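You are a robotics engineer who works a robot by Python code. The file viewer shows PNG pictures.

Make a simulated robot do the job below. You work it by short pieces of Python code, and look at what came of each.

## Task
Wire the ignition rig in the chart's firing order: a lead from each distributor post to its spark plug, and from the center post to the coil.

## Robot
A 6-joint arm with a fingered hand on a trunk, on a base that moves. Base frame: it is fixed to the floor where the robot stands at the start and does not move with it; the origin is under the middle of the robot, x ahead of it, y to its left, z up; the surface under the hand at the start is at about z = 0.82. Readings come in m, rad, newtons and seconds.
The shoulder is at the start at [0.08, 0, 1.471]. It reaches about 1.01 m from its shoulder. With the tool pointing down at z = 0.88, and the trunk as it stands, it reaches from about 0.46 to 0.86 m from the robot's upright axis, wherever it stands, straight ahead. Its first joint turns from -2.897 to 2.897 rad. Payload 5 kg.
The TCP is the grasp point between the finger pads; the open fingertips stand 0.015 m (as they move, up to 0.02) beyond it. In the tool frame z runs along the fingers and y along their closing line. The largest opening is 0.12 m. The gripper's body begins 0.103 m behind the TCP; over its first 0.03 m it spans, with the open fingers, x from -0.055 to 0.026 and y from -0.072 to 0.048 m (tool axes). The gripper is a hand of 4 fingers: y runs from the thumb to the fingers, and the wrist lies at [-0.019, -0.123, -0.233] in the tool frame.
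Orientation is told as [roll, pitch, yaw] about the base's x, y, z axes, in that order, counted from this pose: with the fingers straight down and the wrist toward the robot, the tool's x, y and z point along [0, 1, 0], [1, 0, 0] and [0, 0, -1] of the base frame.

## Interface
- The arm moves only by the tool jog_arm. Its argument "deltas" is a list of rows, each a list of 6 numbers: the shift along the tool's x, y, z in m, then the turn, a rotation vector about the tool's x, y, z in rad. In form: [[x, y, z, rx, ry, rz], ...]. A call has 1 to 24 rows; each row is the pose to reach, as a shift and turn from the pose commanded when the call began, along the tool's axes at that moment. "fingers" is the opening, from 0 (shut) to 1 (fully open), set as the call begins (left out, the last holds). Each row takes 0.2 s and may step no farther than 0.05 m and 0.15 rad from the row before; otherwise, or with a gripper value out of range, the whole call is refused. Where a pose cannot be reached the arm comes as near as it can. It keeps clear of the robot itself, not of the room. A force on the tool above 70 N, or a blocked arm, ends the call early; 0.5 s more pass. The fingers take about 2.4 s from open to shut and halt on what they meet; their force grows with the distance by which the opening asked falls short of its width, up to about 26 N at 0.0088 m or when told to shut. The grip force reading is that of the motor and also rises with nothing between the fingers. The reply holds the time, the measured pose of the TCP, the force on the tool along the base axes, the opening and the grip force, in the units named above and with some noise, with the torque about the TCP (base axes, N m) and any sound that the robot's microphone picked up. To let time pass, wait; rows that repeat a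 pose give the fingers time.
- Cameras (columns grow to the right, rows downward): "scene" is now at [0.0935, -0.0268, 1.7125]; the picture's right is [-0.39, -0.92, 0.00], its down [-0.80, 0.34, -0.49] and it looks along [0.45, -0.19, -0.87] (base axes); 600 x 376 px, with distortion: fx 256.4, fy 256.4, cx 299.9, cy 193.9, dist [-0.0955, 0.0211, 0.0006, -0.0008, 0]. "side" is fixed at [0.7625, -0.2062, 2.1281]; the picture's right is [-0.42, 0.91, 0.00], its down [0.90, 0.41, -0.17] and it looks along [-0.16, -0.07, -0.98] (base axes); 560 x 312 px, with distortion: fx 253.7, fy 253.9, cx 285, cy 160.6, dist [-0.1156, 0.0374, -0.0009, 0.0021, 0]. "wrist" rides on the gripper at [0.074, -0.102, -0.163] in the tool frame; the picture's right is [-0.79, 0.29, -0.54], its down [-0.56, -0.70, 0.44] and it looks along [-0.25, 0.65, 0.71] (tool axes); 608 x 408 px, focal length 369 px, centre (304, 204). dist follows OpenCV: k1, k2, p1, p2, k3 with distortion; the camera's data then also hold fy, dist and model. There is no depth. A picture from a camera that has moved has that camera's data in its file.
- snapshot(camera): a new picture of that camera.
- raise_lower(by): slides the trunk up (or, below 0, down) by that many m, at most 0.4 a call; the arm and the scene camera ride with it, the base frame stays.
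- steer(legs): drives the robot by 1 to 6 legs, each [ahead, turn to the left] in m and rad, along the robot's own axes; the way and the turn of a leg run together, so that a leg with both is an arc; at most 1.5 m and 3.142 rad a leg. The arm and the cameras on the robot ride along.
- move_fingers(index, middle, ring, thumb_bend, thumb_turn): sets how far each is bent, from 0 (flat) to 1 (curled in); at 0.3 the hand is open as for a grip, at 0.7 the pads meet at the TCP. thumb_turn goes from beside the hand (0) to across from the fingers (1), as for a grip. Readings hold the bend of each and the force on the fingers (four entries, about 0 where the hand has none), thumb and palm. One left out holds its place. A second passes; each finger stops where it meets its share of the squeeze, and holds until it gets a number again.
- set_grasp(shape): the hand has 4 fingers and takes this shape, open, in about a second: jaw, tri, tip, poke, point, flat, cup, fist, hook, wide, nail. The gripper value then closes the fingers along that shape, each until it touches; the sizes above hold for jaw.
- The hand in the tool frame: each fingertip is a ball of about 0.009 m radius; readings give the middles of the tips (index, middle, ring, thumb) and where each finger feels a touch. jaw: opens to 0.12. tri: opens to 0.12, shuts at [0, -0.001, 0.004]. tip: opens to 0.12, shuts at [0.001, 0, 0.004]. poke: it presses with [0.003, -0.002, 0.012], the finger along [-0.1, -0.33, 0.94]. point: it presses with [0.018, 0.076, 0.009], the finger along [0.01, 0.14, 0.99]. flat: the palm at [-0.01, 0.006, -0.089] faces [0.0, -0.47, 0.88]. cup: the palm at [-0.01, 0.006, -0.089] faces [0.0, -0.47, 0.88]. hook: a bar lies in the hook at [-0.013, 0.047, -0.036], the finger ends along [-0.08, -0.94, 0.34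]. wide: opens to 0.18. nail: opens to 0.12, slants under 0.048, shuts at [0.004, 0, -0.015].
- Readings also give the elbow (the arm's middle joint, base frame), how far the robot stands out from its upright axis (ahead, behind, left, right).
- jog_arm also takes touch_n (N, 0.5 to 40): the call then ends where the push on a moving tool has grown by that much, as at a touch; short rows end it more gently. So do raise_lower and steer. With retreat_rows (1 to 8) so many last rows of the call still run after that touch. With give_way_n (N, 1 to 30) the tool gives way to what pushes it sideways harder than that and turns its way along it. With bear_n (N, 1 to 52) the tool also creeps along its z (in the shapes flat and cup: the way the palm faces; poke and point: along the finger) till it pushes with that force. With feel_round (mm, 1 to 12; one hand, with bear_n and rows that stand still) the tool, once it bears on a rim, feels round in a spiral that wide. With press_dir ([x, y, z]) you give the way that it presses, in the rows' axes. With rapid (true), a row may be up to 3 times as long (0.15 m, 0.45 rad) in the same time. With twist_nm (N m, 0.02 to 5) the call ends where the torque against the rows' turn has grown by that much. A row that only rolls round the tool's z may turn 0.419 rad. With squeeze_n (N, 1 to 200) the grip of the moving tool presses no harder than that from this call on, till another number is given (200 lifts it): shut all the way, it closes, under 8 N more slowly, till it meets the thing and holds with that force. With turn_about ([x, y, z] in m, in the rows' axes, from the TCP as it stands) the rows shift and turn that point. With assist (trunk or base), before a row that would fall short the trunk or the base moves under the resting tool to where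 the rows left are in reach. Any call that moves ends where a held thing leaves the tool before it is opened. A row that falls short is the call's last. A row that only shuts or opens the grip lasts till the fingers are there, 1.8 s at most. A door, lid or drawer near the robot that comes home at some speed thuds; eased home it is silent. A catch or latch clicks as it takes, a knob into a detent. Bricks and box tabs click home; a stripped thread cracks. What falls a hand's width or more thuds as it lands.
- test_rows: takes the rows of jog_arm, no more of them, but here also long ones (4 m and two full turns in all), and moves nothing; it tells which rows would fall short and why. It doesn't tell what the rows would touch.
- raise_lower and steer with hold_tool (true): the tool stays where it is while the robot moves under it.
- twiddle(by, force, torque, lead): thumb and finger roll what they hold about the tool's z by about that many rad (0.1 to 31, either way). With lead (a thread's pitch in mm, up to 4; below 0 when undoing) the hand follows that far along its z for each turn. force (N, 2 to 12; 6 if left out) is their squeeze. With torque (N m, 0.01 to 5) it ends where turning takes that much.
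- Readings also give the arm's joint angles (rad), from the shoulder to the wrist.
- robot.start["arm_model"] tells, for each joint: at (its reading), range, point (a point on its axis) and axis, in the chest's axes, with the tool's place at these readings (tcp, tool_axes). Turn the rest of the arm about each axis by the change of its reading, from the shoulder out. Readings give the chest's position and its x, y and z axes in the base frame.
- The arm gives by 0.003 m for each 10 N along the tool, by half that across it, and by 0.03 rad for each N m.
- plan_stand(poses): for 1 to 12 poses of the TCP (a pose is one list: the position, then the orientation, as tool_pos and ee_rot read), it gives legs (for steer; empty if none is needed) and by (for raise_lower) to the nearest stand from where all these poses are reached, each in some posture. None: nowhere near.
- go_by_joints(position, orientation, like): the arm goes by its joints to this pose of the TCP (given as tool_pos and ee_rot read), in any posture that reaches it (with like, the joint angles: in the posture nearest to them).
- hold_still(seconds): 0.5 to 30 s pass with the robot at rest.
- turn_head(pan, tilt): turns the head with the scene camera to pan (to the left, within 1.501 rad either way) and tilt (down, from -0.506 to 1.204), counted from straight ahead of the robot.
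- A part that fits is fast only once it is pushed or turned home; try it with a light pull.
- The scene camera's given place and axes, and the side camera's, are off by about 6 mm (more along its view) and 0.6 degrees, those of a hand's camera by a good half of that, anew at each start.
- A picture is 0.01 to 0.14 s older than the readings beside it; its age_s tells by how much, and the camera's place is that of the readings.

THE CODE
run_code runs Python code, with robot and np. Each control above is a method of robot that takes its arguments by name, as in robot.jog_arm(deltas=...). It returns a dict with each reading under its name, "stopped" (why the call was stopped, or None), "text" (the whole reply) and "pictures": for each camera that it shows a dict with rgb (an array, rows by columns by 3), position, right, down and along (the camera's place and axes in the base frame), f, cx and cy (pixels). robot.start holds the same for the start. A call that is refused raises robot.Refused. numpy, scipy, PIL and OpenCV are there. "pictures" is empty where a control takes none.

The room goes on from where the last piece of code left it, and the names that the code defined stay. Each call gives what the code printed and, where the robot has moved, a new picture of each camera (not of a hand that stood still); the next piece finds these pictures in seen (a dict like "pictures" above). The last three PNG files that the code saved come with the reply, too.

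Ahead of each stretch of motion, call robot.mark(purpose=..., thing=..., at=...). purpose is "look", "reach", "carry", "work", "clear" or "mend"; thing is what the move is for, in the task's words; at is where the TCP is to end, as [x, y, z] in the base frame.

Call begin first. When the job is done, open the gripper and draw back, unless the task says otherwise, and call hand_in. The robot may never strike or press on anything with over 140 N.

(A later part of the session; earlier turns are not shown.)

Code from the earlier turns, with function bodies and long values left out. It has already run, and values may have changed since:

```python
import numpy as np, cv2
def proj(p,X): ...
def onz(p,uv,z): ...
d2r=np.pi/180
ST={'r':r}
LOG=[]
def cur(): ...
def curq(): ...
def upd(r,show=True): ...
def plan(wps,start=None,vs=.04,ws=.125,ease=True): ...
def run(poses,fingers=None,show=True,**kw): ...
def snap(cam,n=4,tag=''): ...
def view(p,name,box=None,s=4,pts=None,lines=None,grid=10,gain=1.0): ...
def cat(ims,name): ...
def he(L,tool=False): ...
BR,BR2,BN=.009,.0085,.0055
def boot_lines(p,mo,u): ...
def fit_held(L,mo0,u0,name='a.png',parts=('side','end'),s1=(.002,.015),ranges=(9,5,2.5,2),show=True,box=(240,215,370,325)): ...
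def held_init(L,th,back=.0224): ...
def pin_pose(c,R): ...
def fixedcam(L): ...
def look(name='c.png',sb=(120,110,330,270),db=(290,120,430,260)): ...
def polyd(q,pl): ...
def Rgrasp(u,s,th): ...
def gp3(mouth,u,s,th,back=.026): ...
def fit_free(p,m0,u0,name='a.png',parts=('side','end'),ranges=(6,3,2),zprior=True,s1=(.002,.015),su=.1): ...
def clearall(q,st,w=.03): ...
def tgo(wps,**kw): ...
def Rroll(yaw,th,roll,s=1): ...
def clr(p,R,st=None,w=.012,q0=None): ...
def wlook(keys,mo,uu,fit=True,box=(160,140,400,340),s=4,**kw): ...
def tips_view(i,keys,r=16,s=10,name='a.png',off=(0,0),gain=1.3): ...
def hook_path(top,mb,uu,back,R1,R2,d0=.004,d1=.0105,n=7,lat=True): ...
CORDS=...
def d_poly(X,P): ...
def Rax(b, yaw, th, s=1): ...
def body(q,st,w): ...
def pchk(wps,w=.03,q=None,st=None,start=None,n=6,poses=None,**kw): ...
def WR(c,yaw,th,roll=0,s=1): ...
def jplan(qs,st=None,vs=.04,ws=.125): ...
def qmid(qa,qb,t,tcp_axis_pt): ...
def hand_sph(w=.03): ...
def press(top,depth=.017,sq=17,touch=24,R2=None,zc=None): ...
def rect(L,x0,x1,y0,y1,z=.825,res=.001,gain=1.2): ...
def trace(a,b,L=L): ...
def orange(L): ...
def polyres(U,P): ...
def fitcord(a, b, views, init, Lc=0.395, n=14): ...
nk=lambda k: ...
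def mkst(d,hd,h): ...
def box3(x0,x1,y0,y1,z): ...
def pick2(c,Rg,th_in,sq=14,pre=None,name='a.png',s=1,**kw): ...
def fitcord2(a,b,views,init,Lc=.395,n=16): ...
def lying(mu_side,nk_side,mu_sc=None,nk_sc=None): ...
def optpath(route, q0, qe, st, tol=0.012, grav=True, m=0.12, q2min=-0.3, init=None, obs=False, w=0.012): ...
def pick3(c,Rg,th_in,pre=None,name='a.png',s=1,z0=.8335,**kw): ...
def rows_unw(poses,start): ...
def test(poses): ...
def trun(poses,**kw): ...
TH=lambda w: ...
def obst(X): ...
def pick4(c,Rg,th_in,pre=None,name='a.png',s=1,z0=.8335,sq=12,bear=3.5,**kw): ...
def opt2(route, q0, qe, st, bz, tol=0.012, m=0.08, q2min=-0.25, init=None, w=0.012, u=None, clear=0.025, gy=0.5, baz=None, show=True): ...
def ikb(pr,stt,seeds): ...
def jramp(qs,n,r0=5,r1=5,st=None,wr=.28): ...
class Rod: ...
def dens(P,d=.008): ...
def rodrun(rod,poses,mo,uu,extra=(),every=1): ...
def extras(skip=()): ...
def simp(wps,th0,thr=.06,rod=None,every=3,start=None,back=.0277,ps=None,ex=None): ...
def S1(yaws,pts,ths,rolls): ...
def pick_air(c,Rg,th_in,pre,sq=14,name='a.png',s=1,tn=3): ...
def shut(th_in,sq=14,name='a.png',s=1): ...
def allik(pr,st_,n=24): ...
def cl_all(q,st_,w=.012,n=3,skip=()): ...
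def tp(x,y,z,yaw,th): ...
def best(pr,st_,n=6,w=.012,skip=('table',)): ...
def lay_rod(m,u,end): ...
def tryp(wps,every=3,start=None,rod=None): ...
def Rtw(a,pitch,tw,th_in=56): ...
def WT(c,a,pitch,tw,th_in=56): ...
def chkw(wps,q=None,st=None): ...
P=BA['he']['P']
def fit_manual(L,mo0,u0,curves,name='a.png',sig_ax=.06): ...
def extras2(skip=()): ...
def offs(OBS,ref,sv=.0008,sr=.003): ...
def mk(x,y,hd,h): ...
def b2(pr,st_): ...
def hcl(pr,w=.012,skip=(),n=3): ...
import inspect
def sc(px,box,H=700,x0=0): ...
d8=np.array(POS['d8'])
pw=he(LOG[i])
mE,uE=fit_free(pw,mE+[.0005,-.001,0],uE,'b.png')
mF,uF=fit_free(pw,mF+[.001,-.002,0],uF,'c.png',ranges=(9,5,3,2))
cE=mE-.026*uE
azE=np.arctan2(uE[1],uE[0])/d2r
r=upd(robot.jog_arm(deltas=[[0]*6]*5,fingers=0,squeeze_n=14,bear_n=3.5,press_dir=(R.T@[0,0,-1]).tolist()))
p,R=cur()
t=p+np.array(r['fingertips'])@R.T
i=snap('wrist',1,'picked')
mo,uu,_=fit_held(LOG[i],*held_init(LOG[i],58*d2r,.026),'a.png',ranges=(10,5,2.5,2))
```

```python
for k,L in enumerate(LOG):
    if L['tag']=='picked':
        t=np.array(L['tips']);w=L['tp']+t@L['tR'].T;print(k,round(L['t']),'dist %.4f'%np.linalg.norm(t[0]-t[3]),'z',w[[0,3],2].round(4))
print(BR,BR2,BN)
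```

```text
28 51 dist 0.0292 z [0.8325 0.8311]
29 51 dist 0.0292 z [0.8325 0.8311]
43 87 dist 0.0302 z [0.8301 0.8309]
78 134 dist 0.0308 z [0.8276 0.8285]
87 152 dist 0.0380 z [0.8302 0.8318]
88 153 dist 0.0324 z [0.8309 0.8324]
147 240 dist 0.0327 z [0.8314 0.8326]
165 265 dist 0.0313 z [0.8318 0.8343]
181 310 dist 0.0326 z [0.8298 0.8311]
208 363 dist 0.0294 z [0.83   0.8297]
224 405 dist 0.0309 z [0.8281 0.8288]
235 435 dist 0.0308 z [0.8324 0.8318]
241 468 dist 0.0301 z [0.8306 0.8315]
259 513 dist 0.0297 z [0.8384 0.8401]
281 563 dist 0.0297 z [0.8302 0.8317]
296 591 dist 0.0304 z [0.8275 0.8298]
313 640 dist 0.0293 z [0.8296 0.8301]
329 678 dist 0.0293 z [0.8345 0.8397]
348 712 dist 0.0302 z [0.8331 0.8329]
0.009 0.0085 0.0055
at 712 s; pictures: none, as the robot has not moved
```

```python
p,R=cur();robot.mark(purpose='carry',thing='lead for plug 8',at=WT(d8+[-.002,-.004,.042],72,74,78,56)[0].tolist())
r=run([(p+[0,.001,.006],R),(p+[0,.004,.015],R),(p+[-.001,.008,.022],R)],show=False)
r=upd(robot.jog_arm(deltas=[[0]*6]*2,fingers=0,squeeze_n=26))
i=snap('wrist',1);mo,uu,_=fit_held(LOG[i],mo,uu,'a.png')
th=np.arctan2(uu[0],uu[2])/d2r
wps=[WT([.513,-.63,.868],12,-4,0,th),WT([.485,-.47,.875],44,-4,3,th),WT([.475,-.30,.89],63,-4,10,th),WT([.458,-.21,.95],70,0,34,th),WT([.432,-.125,1.025],73,22,60,th),WT([.405,-.02,1.07],75,47,71,th),WT([.408,.075,1.078],73,66,77,th),WT(d8+[-.005,-.005,.046],72,74,78,th)]
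Q=[curq()]+chkw(wps);ps=jramp(Q,40,r0=3,r1=4,wr=.2);pchk(None,poses=ps,w=.012);print(test(ps))
```

```text
t 714.0 stop None p [0.5274, -0.7152, 0.8379] e [0.556, -0.017, -1.68] F [0.3, -0.6, -0.5] w 0.0079 g 25.2 q [1.1, 0.508, 0.0, 0.96, -0.579, -0.798, 1.611] h 1.4336
   | mean force: [0.06, -0.42, -0.22]
   | touch: [[0.0037, 0.0066, -0.011], -, -, [0.0018, -0.0101, -0.0124]]
   | joints allow a turn about the tool's z of: [0.873, -0.524]
held mouth [ 0.0237 -0.0041  0.0038] u [ 0.8385 -0.0721  0.5402] th 57.2 uy -4.1 back 0.0272 off [-0.0029  0.0003  0.0045] (25, 25, 0.11)
[ 1.11  0.3   1.3  -0.18 -0.74  1.13] 0.0 yaw -78 gy 0.00 [('table', (32, 22)), ('chart', (83, 24)), ('chartback', (118, 24))]
[ 1.04  0.1   1.57  0.33 -0.81  0.43] 0.0 yaw -46 gy 0.05 [('table', (41, 22)), ('chart', (82, 24)), ('chartback', (105, 1))]
[ 0.77 -0.02  1.71  0.4  -0.73  0.3 ] 0.0 yaw -28 gy 0.17 [('table', (59, 25)), ('chart', (70, 0)), ('chartback', (76, 1))]
[ 0.51 -0.16  1.84  0.14 -0.33  0.34] 0.0 yaw -20 gy 0.56 [('table', (104, 3)), ('p4', (108, 3)), ('board', (109, 3))]
[ 0.24 -0.2   1.97 -0.64 -0.25  0.56] 0.0 yaw 16 gy 0.80 [('cI', (38, 24)), ('p4', (56, 19)), ('p6', (83, 24))]
[-0.05 -0.09  2.09 -0.57 -0.59 -0.  ] 0.0 yaw 50 gy 0.64 [('cI', (31, 23)), ('d7', (68, 24)), ('cD', (89, 24))]
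[-0.26  0.14  1.96 -0.65 -0.89 -0.26] 0.0 yaw 59 gy 0.40 [('cI', (52, 22)), ('dc', (61, 24)), ('cB', (66, 24))]
[-0.25  0.26  1.69 -0.7  -0.85 -0.28] 0.0 yaw 60 gy 0.27 [('d4', (17, 24)), ('cI', (19, 22)), ('cD', (23, 25))]
max step 0.027 0.134
rows 40 bad [] marg 0.48 jump 0.19 q2min -0.2 [('cI', (5, 24, 28)), ('d4', (17, 24, 39)), ('table', (23, 22, 0)), ('cD', (23, 25, 39)), ('cB', (24, 22, 39)), ('dc', (31, 25, 39))] qend [-0.25  0.26  1.69 -0.7  -0.85 -0.28]
every row is in reach
at 714 s; pictures: scene, wrist, side, a.png
```

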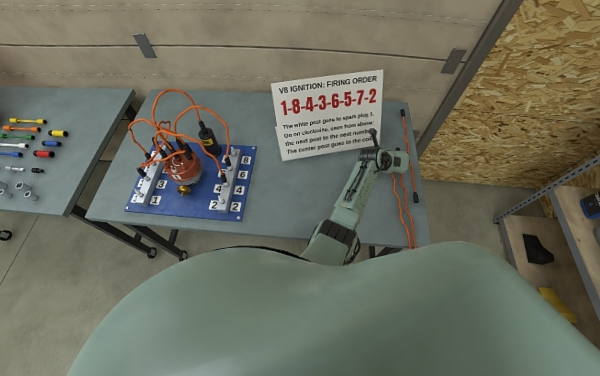

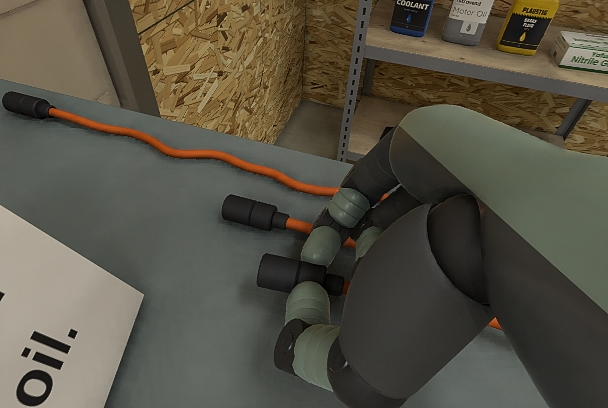

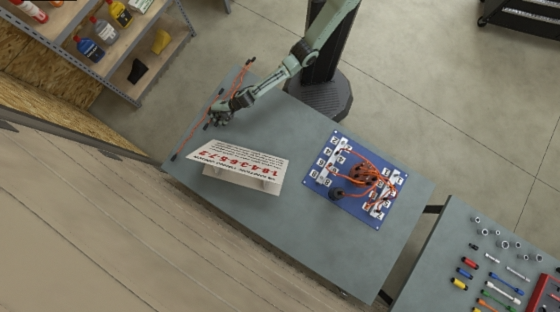

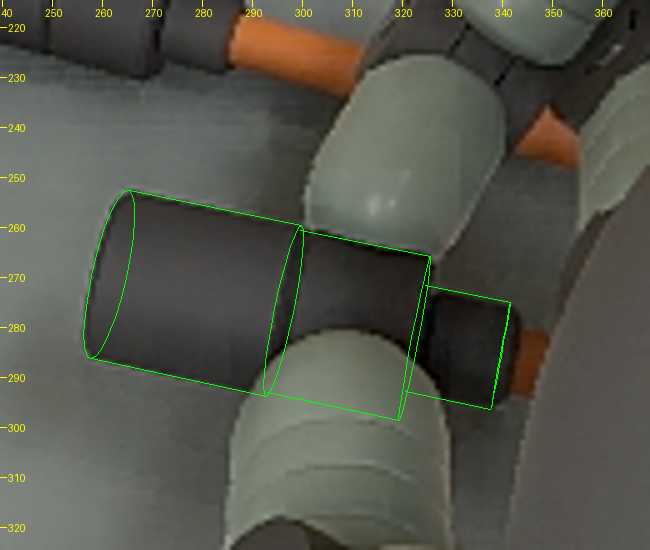

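```python
wps=[WT([.513,-.63,.868],12,-4,0,th),WT([.485,-.47,.875],44,-4,3,th),WT([.475,-.30,.89],63,-4,10,th)]
Q=[curq()]+chkw(wps);ps=jramp(Q,17,r0=3,r1=3,wr=.25)
r=trun(ps,fingers=0,squeeze_n=20)
i=snap('wrist',1);mo,uu,im=fit_held(LOG[i],mo,uu,'a.png')
j1,j2=look('c.png',(220,110,450,270),(170,45,380,200))
```

```text
[ 1.11  0.3   1.3  -0.18 -0.74  1.13] 0.0 yaw -78 gy 0.00 [('table', (32, 22)), ('chart', (83, 24)), ('chartback', (118, 24))]
[ 1.04  0.1   1.57  0.33 -0.81  0.43] 0.0 yaw -46 gy 0.05 [('table', (41, 22)), ('chart', (82, 24)), ('chartback', (105, 1))]
[ 0.77 -0.02  1.71  0.4  -0.73  0.3 ] 0.0 yaw -28 gy 0.17 [('table', (59, 25)), ('chart', (70, 0)), ('chartback', (76, 1))]
max step 0.03 0.112
t 717.9 stop None p [0.4812, -0.2965, 0.8752] e [0.643, -0.171, -0.485] F [0.0, -0.2, -0.9] w 0.0064 g 20.2 q [0.771, -0.026, 0.0, 1.71, 0.394, -0.728, 0.302] h 1.4336
   | touch: [[0.0064, 0.0052, -0.0081], -, -, [0.0014, -0.0104, -0.0107]]
   | joints allow a turn about the tool's z of: [2.793, -2.967]
held mouth [ 0.0254 -0.0017  0.0028] u [0.8836 0.0379 0.4667] th 62.2 uy 2.2 back 0.0265 off [-0.003  -0.      0.0057] (25, 25, 0.1)
at 718 s; pictures: scene, wrist, side, a.png, c.png
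```

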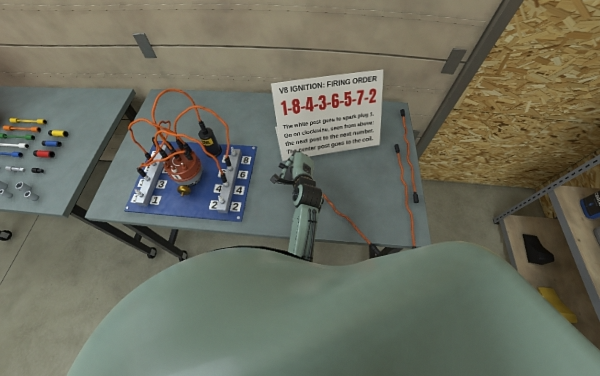

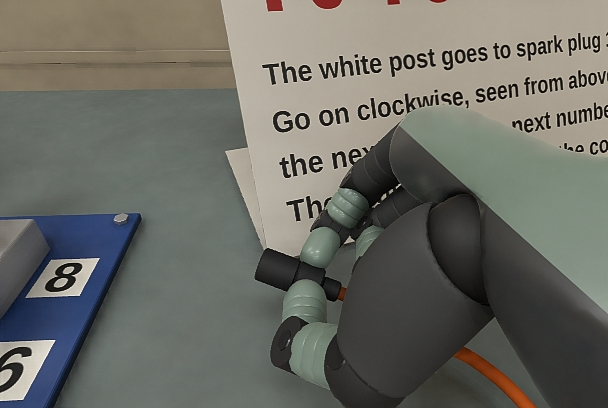

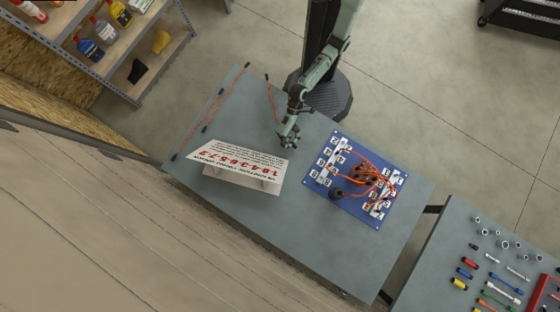

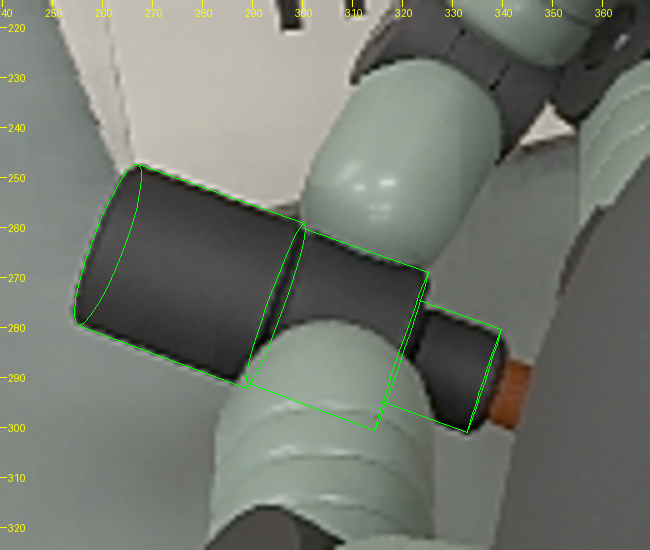

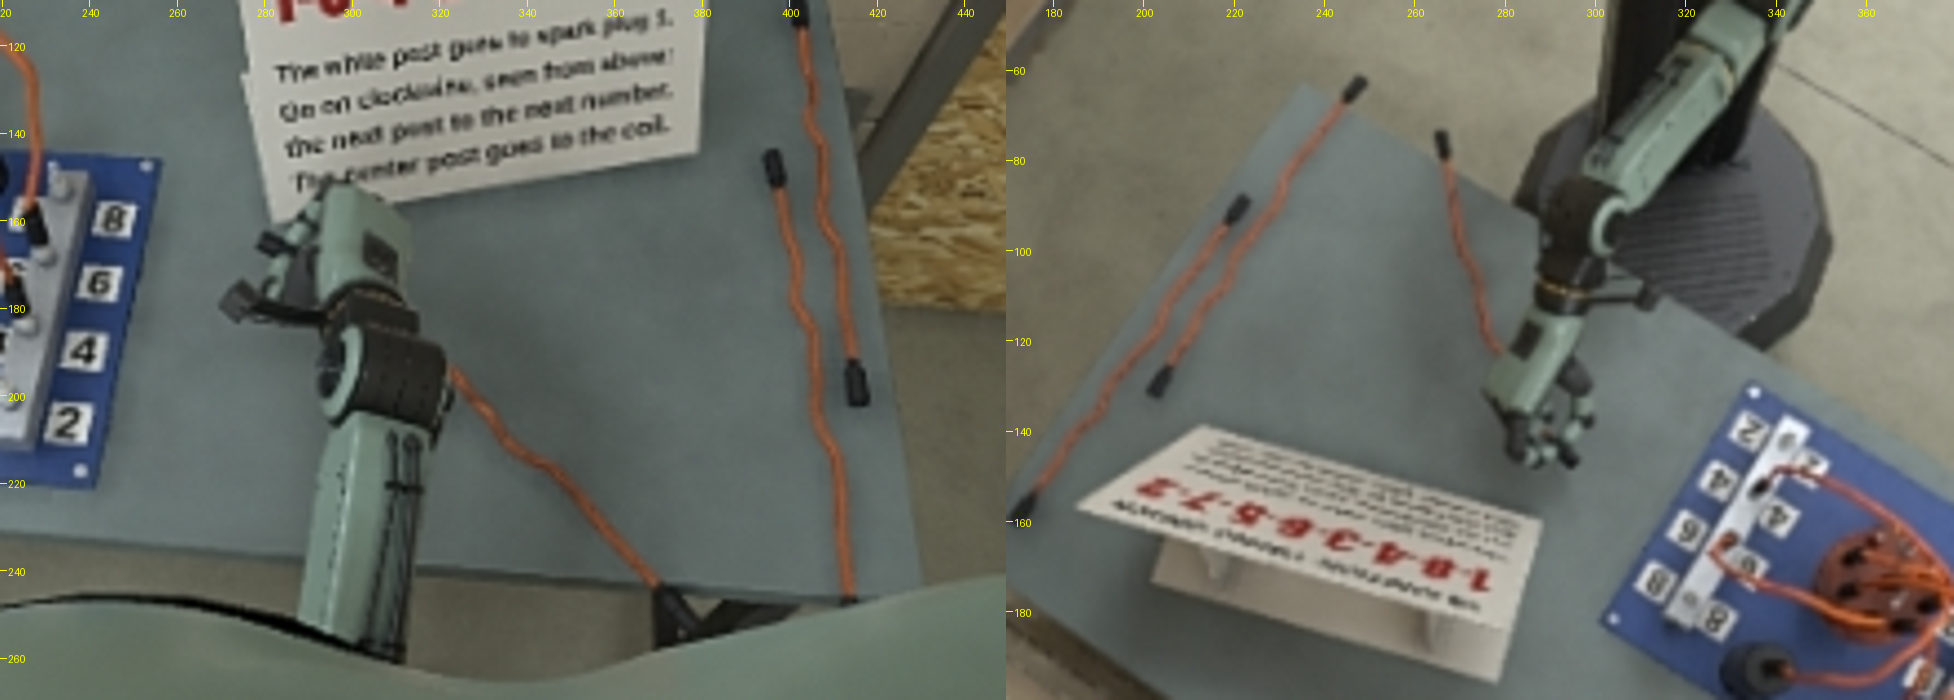

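```python
cL=np.array([.472,-.222,.8365]);Rg=Rroll(62-90,-31,1)
wps=[WT([.475,-.255,.872],63,-3,6,th+2),pin_pose(cL+[0,-.003,.008],Rg)]
ps=plan(wps,vs=.018,ws=.08);pchk(None,poses=ps+[pin_pose(cL-[0,0,.006],Rg)],w=.03)
robot.mark(purpose='mend',thing='grip on the boot of the lead for plug 8',at=pin_pose(cL,Rg)[0].tolist())
r=trun(ps,show=False)
r=run([pin_pose(cL+[0,0,z],Rg) for z in (.004,.001,-.002,-.004)],touch_n=1.5)
r=upd(robot.jog_arm(deltas=[[0]*6]*2,fingers=.2))
i=snap('wrist',2);pw=he(LOG[i]);p,R=cur();print((p+np.array(r['fingertips'])@R.T)[[0,3]].round(4))
m_,u_=fit_free(pw,np.r_[(p+R@mo)[:2],.829],(R@uu)*[1,1,0],'a.png',ranges=(14,8,4,2))
```

```text
rows 8 bad [] marg 0.85 jump 0.07 q2min -0.03 [('table', (1, 22, 7)), ('chart', (30, 20, 7)), ('board', (43, 3, 7)), ('chartback', (62, 20, 3)), ('cI', (98, 16, 7)), ('railR', (100, 3, 7))] qend [ 0.55  0.02  1.59  0.08 -0.78  0.67]
t 721.1 stop stopped in row 4: the force on the tool changed by as much as was asked; the commanded pose now lies on the row's line, as far along as the tool got p [0.4763, -0.2206, 0.8206] e [0.537, -0.016, -0.49] F [0.5, 0.4, 0.4] w 0.0068 g 19.4 q [0.55, 0.024, 0.0, 1.602, 0.07, -0.801, 0.67] h 1.4335
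   | touch: [[0.0058, 0.0054, -0.0079], -, -, [0.0041, -0.01, -0.0106]]
   | joints allow a turn about the tool's z of: [2.618, -3.142]
   | stopped in row 4: the force on the tool changed by as much as was asked; the commanded pose now lies on the row's line, as far along as the tool got
t 722.7 stop None p [0.4764, -0.2205, 0.8205] e [0.536, -0.016, -0.491] F [-1.3, -0.2, 0.6] w 0.0253 g 0.0 q [0.552, 0.024, 0.0, 1.6, 0.072, -0.799, 0.67] h 1.4336
   | mean force: [-0.02, 0.12, 0.46]
   | joints allow a turn about the tool's z of: [2.618, -3.142]
[[ 0.4929 -0.2341  0.8358]
 [ 0.453  -0.2151  0.8361]]
mouth [ 0.4878 -0.2005  0.8285] az 55.5 pitch 4.6 (25, 25, 0.24)
at 723 s; pictures: scene, wrist, side, a.png
```

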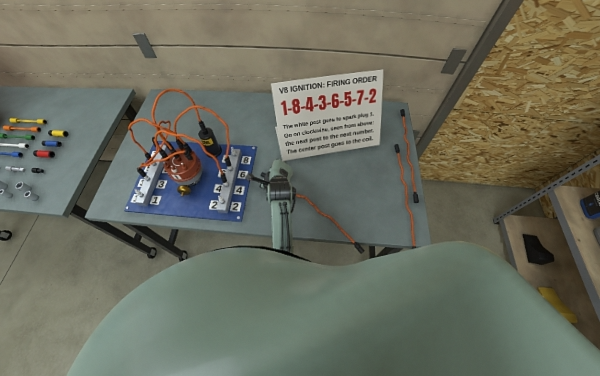

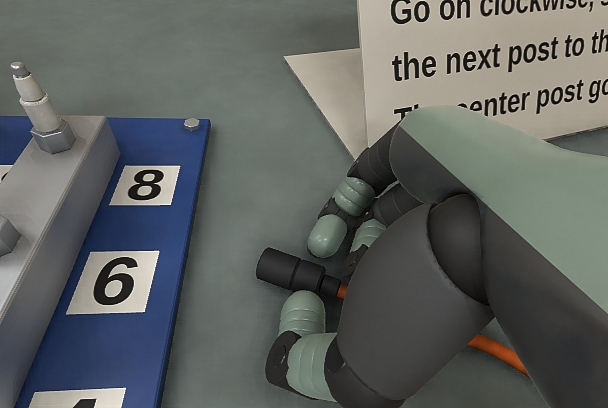

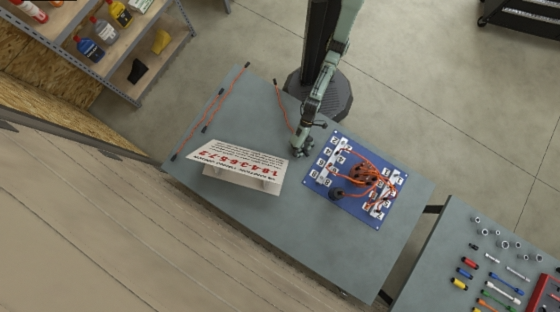

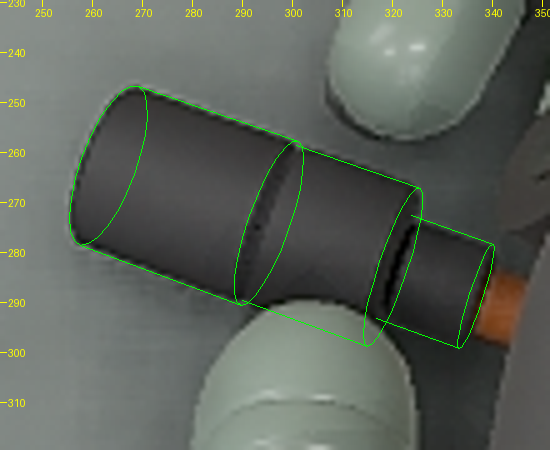

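```python
cE=m_-.0255*u_;azE=np.arctan2(u_[1],u_[0])/d2r;print(cE)
mo,uu=pick4(cE,Rroll(azE-90+2,-30,1),58,sq=14)
r=ST['r'];p,R=cur();t=p+np.array(r['fingertips'])@R.T;print(t[[0,3]].round(4),np.linalg.norm(t[0]-t[3]))
```

```text
[ 0.4734 -0.2214  0.8305]
touch True [[0.4949, -0.2354, 0.8317], [0.4575, -0.2135, 0.8309]] F [0.0, 0.6, 1.2] None
t 726.4 stop None p [0.4802, -0.2209, 0.8146] e [0.529, -0.023, -0.571] F [0.2, 0.6, 5.4] w 0.0104 g 13.9 q [0.508, 0.023, 0.0, 1.587, -0.065, -0.785, 0.843] h 1.4336
   | mean force: [-0.14, 0.26, 3.54]
   | touch: [[0.0043, 0.0068, -0.0152], -, -, [0.003, -0.0114, -0.0159]]
   | joints allow a turn about the tool's z of: [2.618, -3.142]
held mouth [ 0.0255 -0.0027  0.0011] u [ 0.8543 -0.0363  0.5186] th 58.7 uy -2.1 back 0.0274 off [-0.0017 -0.      0.0028] (25, 25, 0.12)
[[ 0.4892 -0.2312  0.8301]
 [ 0.4626 -0.2163  0.8305]] 0.03047917321713307
at 726 s; pictures: scene, wrist, side, a.png
```

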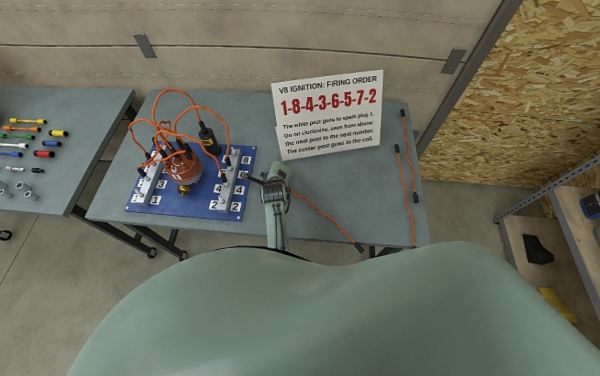

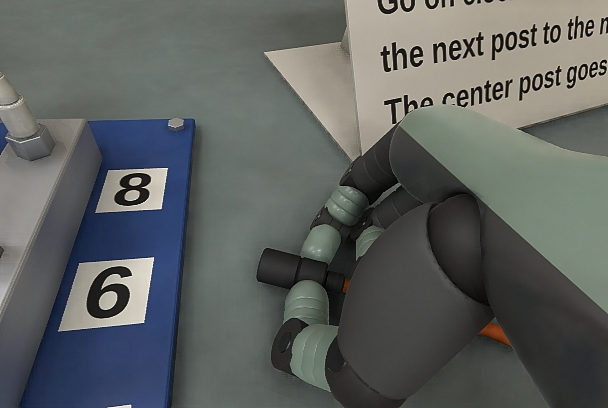

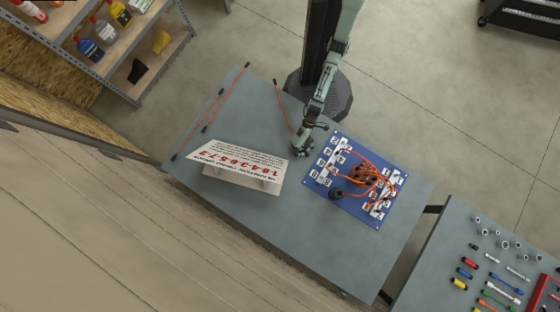

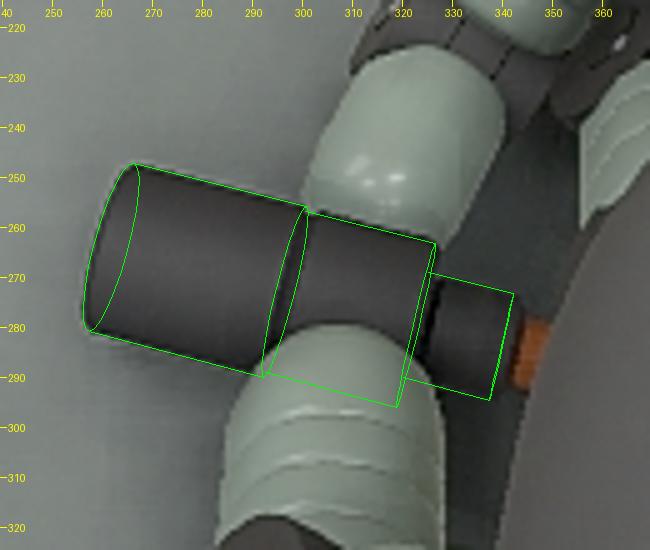

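```python
p,R=cur();th=58.7
robot.mark(purpose='carry',thing='lead for plug 8',at=WT(d8+[-.005,-.005,.046],72,74,78,th)[0].tolist())
r=run([(p+[0,.001,.006],R),(p+[0,.003,.016],R),(p+[0,.005,.024],R)],show=False)
r=upd(robot.jog_arm(deltas=[[0]*6]*2,fingers=0,squeeze_n=24))
i=snap('wrist',1);mo,uu,_=fit_held(LOG[i],mo,uu,'a.png')
th=np.arctan2(uu[0],uu[2])/d2r
wps=[WT([.474,-.207,.895],62,-3,14,th),WT([.458,-.18,.965],67,3,38,th),WT([.425,-.12,1.038],71,24,60,th),WT([.396,-.02,1.08],74,48,71,th),WT([.405,.072,1.082],73,66,77,th),WT(d8+[-.006,-.006,.047],72,74,78,th)]
Q=[curq()]+chkw(wps);ps=jramp(Q,23,r0=2,r1=4,wr=.2);pchk(None,poses=ps,w=.012);print(test(ps))
```

```text
t 727.9 stop None p [0.4774, -0.215, 0.8381] e [0.529, -0.021, -0.571] F [-0.1, -0.6, -0.4] w 0.0092 g 24.2 q [0.494, 0.019, 0.0, 1.66, -0.073, -0.853, 0.855] h 1.4336
   | mean force: [-0.3, -0.19, -0.3]
   | touch: [[0.0057, 0.0068, -0.0143], -, -, [0.0036, -0.0097, -0.0144]]
   | joints allow a turn about the tool's z of: [2.443, -3.316]
held mouth [ 0.0257 -0.0047 -0.0002] u [ 0.8608 -0.095   0.5   ] th 59.8 uy -5.5 back 0.0265 off [-0.0016  0.0003  0.0028] (25, 25, 0.07)
[ 0.47 -0.05  1.75 -0.11 -0.66  0.79] 0.0 yaw -29 gy 0.24 [('table', (63, 19)), ('board', (67, 3)), ('chart', (78, 1))]
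[ 0.34 -0.15  1.87 -0.6  -0.41  0.97] 0.0 yaw -21 gy 0.61 [('p4', (80, 3)), ('cI', (81, 3)), ('cC', (86, 24))]
[ 0.15 -0.19  2.02 -0.89 -0.4   0.72] 0.0 yaw 16 gy 0.79 [('cI', (37, 24)), ('p4', (63, 19)), ('p6', (95, 24))]
[-0.11 -0.09  2.11 -0.72 -0.66  0.07] 0.0 yaw 49 gy 0.63 [('cI', (38, 24)), ('d7', (80, 24)), ('cH', (101, 0))]
[-0.27  0.13  1.96 -0.72 -0.88 -0.24] 0.0 yaw 59 gy 0.40 [('cI', (57, 22)), ('dc', (65, 24)), ('cB', (71, 24))]
[-0.26  0.26  1.68 -0.77 -0.84 -0.25] 0.0 yaw 60 gy 0.27 [('d4', (18, 24)), ('cI', (20, 24)), ('cD', (24, 25))]
max step 0.027 0.134
rows 23 bad [] marg 0.45 jump 0.18 q2min -0.19 [('cI', (16, 24, 11)), ('d4', (18, 24, 22)), ('cD', (24, 25, 22)), ('cB', (27, 22, 22)), ('table', (29, 25, 0)), ('dc', (31, 25, 22))] qend [-0.26  0.26  1.68 -0.77 -0.84 -0.25]
every row is in reach
at 728 s; pictures: scene, wrist, side, a.png
```

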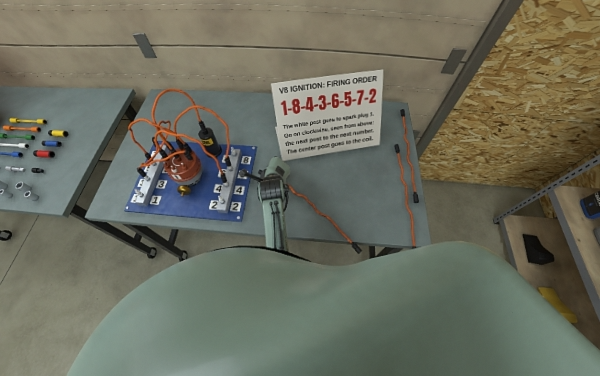

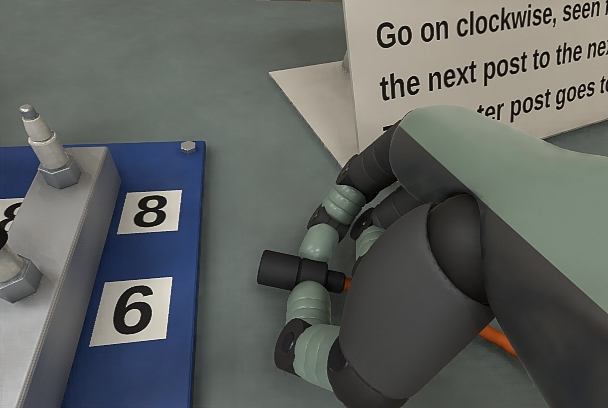

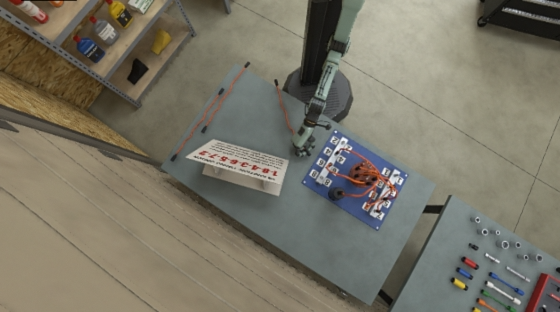

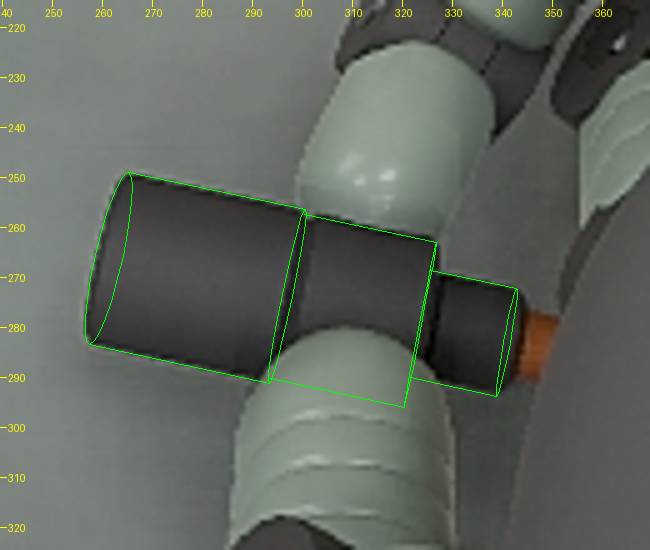

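```python
r=trun(ps)
i,mo,uu=wlook(['d8','d1','d2'],mo,uu)
j1,j2=look('c.png',(130,80,330,250),(270,90,420,230))
```

```text
t 733.0 stop None p [0.4658, 0.1014, 1.0276] e [-0.985, -0.275, 1.044] F [0.7, -0.4, -0.6] w 0.0084 g 24.1 q [-0.258, 0.253, 0.0, 1.679, -0.759, -0.829, -0.25] h 1.4336
   | touch: [[0.0053, 0.0069, -0.0143], -, -, [0.0048, -0.0089, -0.0156]]
   | joints allow a turn about the tool's z of: [2.094, -2.967]
held mouth [ 0.023  -0.0036  0.0014] u [ 0.4623 -0.1187  0.8788] th 27.7 uy -6.8 back 0.0234 off [ 0.0066  0.0007 -0.0034] (9, 25, 0.18)
{'d8': (217.4, 260.7), 'd1': (203.8, 324.4), 'd2': (202.8, 399.2)}
at 735 s; pictures: scene, wrist, side, b.png, a.png, c.png
```

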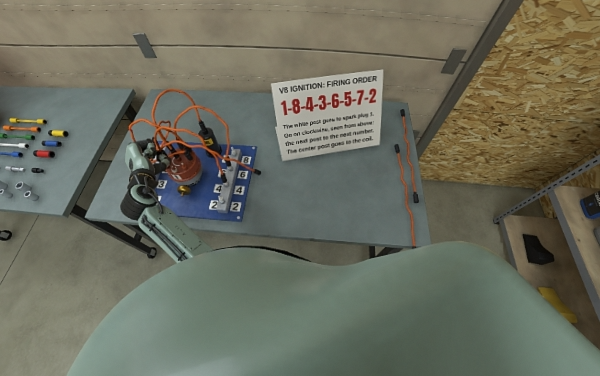

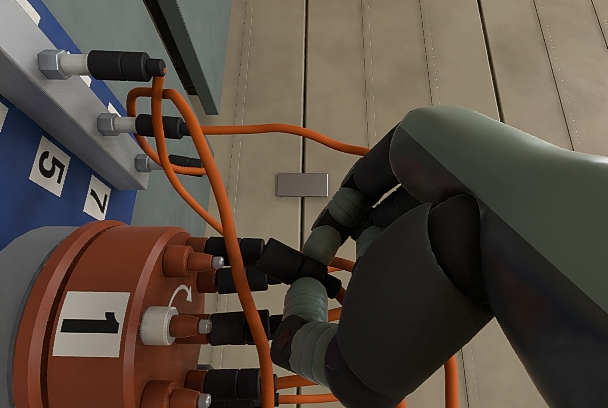

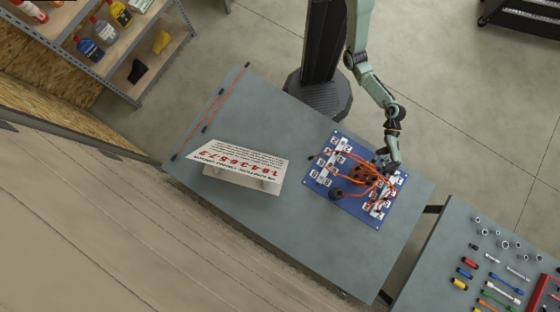

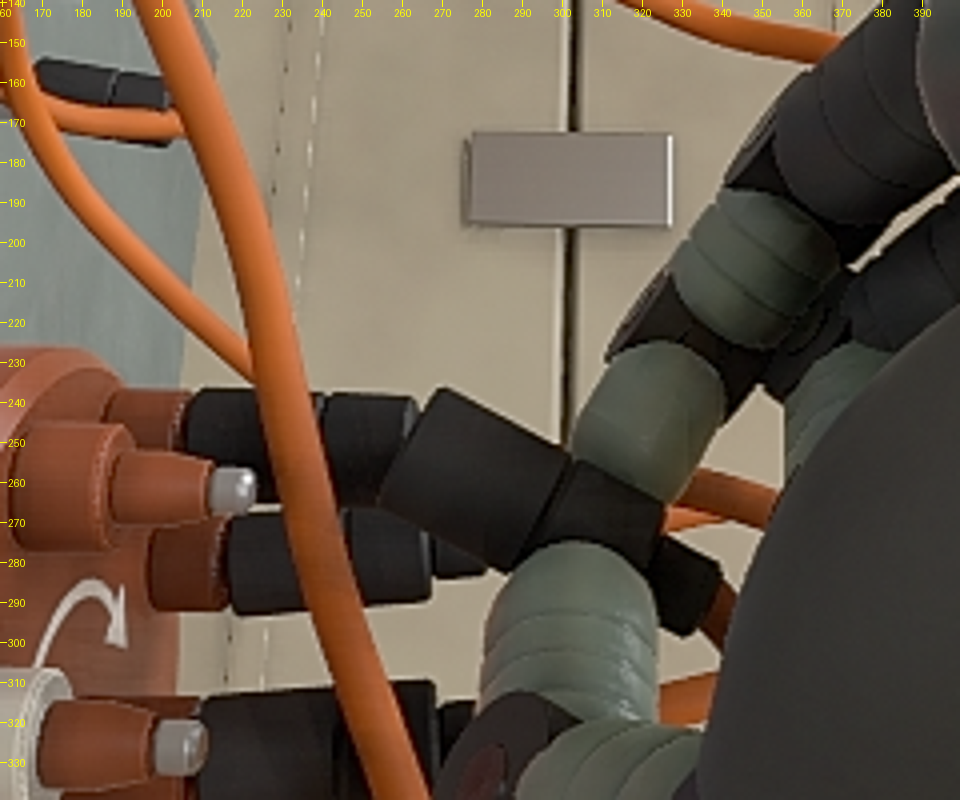

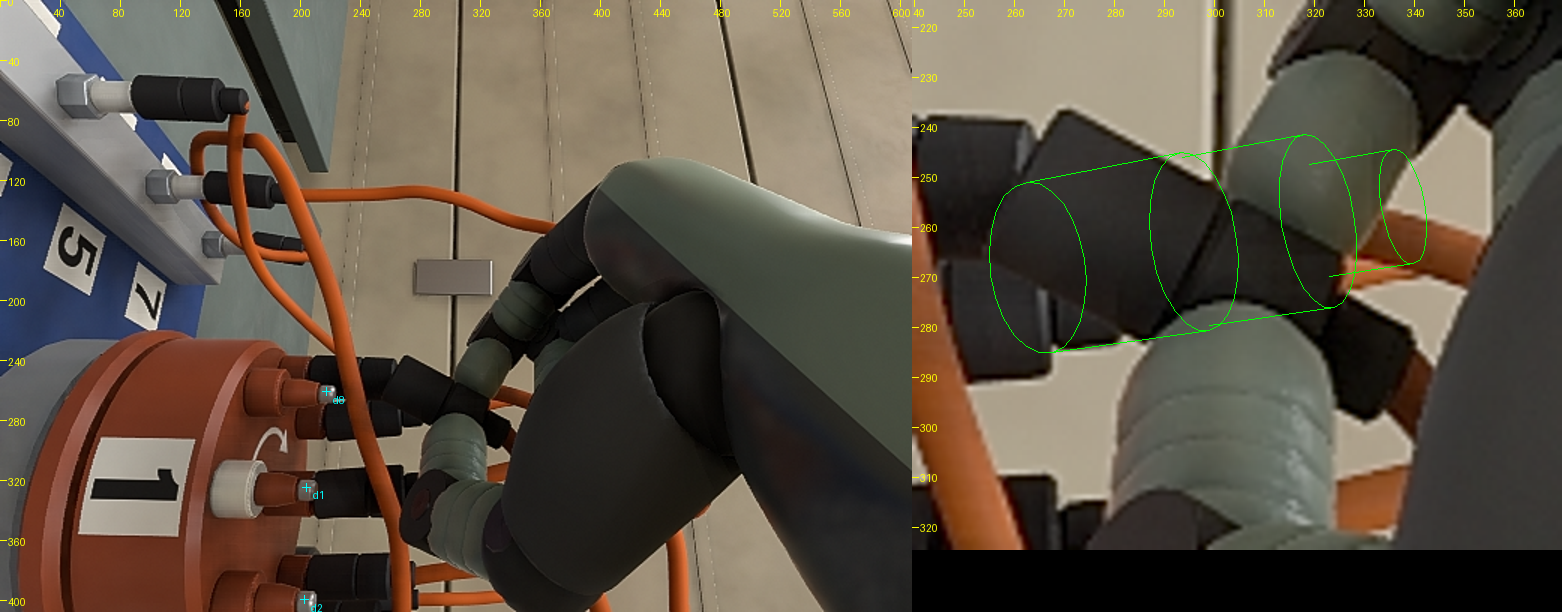

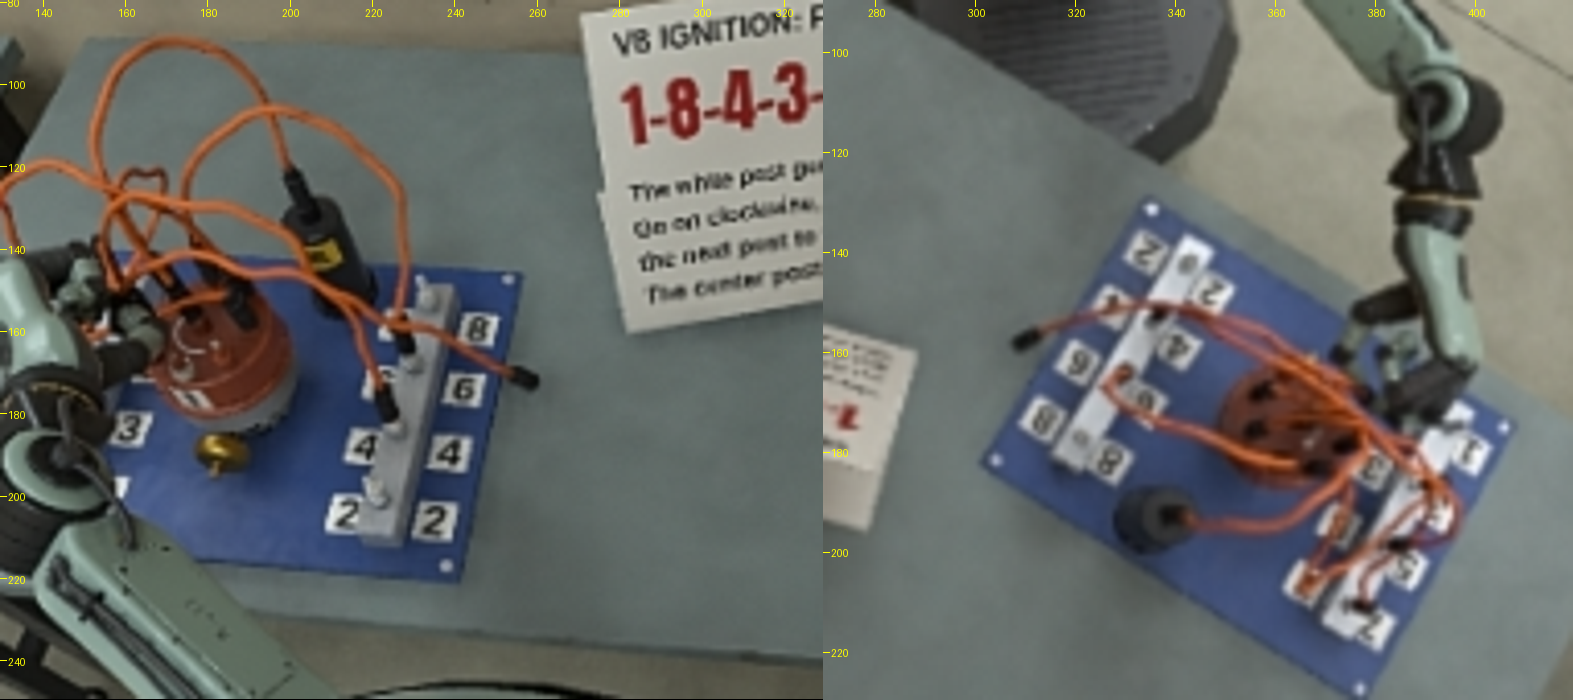

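```python
pw=he(LOG[i]);S,D=fixedcam(LOG[j1]),fixedcam(LOG[j2])
for k in ('d8','d1','d4','d2','dc'):print(k,((P[k]-pw['position'])@pw['along']).round(3))
print(np.round(CORDS['D'],3))
XD=CORDS['D'];print(((XD-pw['position'])@pw['along']).round(3))
view(LOG[i]['p'],'a.png',(100,40,400,408),2.6,grid=20,lines=[proj(pw,XD)],gain=1.3)
a=view(LOG[j1]['p'],None,(130,120,210,190),10,grid=10,gain=1.3,lines=[proj(S,XD)]);b=view(LOG[j2]['p'],None,(340,150,410,220),10,grid=10,gain=1.3,lines=[proj(D,XD)]);cat([a,b],'b.png')
```

```text
d8 0.194
d1 0.17
d4 0.229
d2 0.171
dc 0.213
[[0.476 0.03  1.009]
 [0.475 0.051 1.01 ]
 [0.47  0.071 1.007]
 [0.464 0.089 1.001]
 [0.461 0.109 0.993]
 [0.463 0.128 0.987]
 [0.465 0.148 0.981]
 [0.463 0.167 0.973]
 [0.462 0.186 0.964]
 [0.467 0.204 0.956]
 [0.476 0.22  0.946]
 [0.487 0.232 0.933]
 [0.501 0.239 0.919]
 [0.517 0.239 0.906]
 [0.534 0.232 0.896]
 [0.551 0.223 0.89 ]
 [0.569 0.213 0.89 ]
 [0.586 0.207 0.899]
 [0.6   0.209 0.914]
 [0.609 0.216 0.932]]
[0.197 0.2   0.199 0.197 0.198 0.205 0.211 0.213 0.217 0.226 0.238 0.251 0.266 0.282 0.297 0.312 0.327 0.343 0.356 0.366]
at 735 s; pictures: a.png, b.png
```

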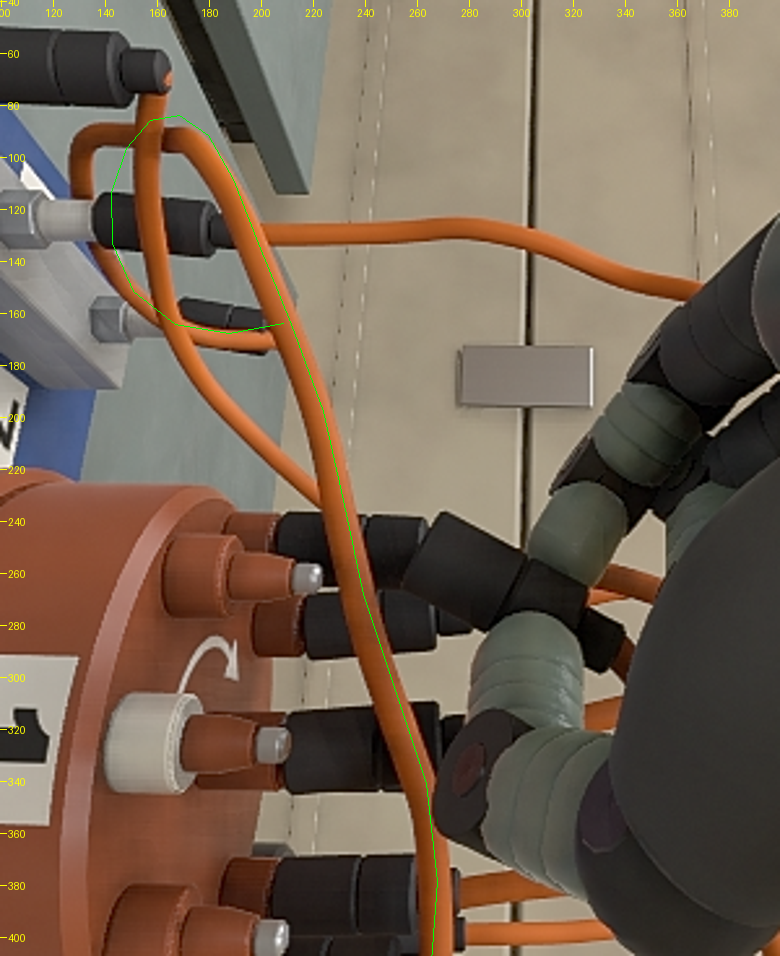

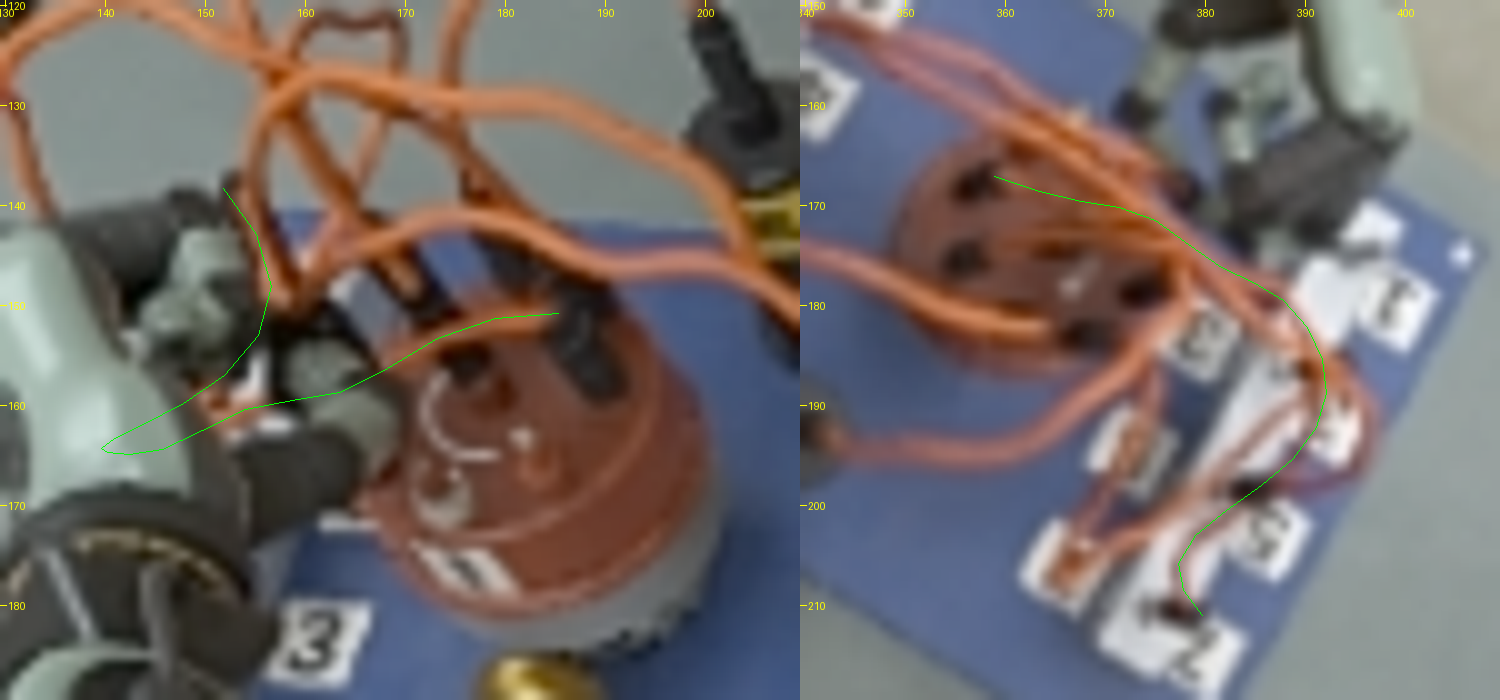

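```python
from scipy.ndimage import map_coordinates
def cwidth(rgb,c,n,L=14):
    rgb=np.asarray(rgb,float);n=np.array(n,float);n/=np.linalg.norm(n);s=np.arange(-L,L,.1);t=np.array([-n[1],n[0]])
    pr=np.mean([[map_coordinates(rgb[...,k],[c[1]+s*n[1]+t[1]*o,c[0]+s*n[0]+t[0]*o],order=1) for k in range(3)] for o in (-2,-1,0,1,2)],0)
    b=pr[2];g=np.gradient(b);m=len(s)//2
    ch=(pr[0]-pr[2])/(pr.sum(0)+1);gc=np.gradient(ch)
    return round(s[m+np.argmin(gc[m:])]-s[np.argmax(gc[:m])],1),round(s[m+np.argmax(np.abs(g[m:]))]-s[np.argmax(np.abs(g[:m]))],1)
rgb=LOG[i]['p']['rgb']
for c,n in [((206,160),(1,-.42)),((221,200),(1,-.3)),((227,225),(1,-.15)),((233,255),(1,-.2)),((244,300),(1,-.3)),((254,325),(1,-.35)),((264,360),(1,-.1)),((266,400),(1,0)),((220,129),(0,1)),((157,100),(1,0))]:
    print(c,cwidth(rgb,c,n))
k0=[k for k,L in enumerate(LOG) if L['cam']=='wrist' and abs(L['t']-707.8)<.3][0];p0=he(LOG[k0])
for c,n in [((303,230),(-.3,1)),((260,178),(-.4,1)),((500,369),(-.5,1))]:
    w_=cwidth(LOG[k0]['p']['rgb'],c,n);dp=(onz(p0,c,.825)-p0['position'])@p0['along'];print(c,w_,round(dp,3),np.array(w_)*dp/369)
```

```text
(206, 160) (np.float64(12.6), np.float64(13.4))
(221, 200) (np.float64(11.7), np.float64(12.3))
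(227, 225) (np.float64(12.0), np.float64(12.6))
(233, 255) (np.float64(16.2), np.float64(18.8))
(244, 300) (np.float64(12.0), np.float64(12.9))
(254, 325) (np.float64(16.8), np.float64(13.4))
(264, 360) (np.float64(11.0), np.float64(9.3))
(266, 400) (np.float64(14.2), np.float64(13.3))
(220, 129) (np.float64(7.2), np.float64(9.3))
(157, 100) (np.float64(8.2), np.float64(11.3))
(303, 230) (np.float64(11.3), np.float64(11.5)) 0.25 [0.0076 0.0078]
(260, 178) (np.float64(9.0), np.float64(9.4)) 0.284 [0.0069 0.0072]
(500, 369) (np.float64(13.2), np.float64(13.7)) 0.192 [0.0069 0.0071]
at 735 s; pictures: none, as the robot has not moved
```

```python
t=np.array(LOG[i]['tips']);mid=(t[0]+t[3])/2
Ls=boot_lines(he(LOG[i],True),mo,uu);print([len(l) for l in Ls])
u0=np.array([.85,.22,.48]);u0/=np.linalg.norm(u0)
n=len(Ls)
mo,uu=fit_manual(LOG[i],mid+.0265*u0+[-.0016,0,.0028],u0,[(range(n),[(270.3,236.5),(280,241.3),(292,247),(254.5,265.5),(265,270.8),(280,278.3),(262,250),(258,258),(330,275.3),(338,280.3),(324,295.3),(329.5,298),(336,290)])],sig_ax=.15)
mo,uu,im=fit_held(LOG[i],mo,uu,'b.png',ranges=(2.5,2,1.5))
p,R=cur();print('mouth',p+R@mo,'dir',R@uu,'tips',t[[0,3]])
tips_view(i,['d8','d1','d2'],name='c.png')
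```

```text
[25, 25, 2, 2, 25, 2, 2, 25, 2, 2]
mouth [0.0263 0.0046 0.0012] th 59.9 uy 12.5 back 0.02714653291693903 res [3.1 1.4 0.4 4.7 0.9 2.3 3.  1.8 3.2 1.1 0.  0.6 0.5 0.7 1.4 1.8]
held mouth [ 0.0287  0.0019 -0.0021] u [0.9158 0.1165 0.3844] th 67.2 uy 6.7 back 0.0268 off [-0.0015  0.0003  0.0034] (19, 25, 0.21)
mouth [0.4546 0.1171 1.0062] dir [ 0.0287  0.4195 -0.9073] tips [[ 0.0057  0.0128 -0.0144]
 [ 0.0054 -0.0158 -0.0171]]
at 735 s; pictures: a.png, b.png, c.png
```

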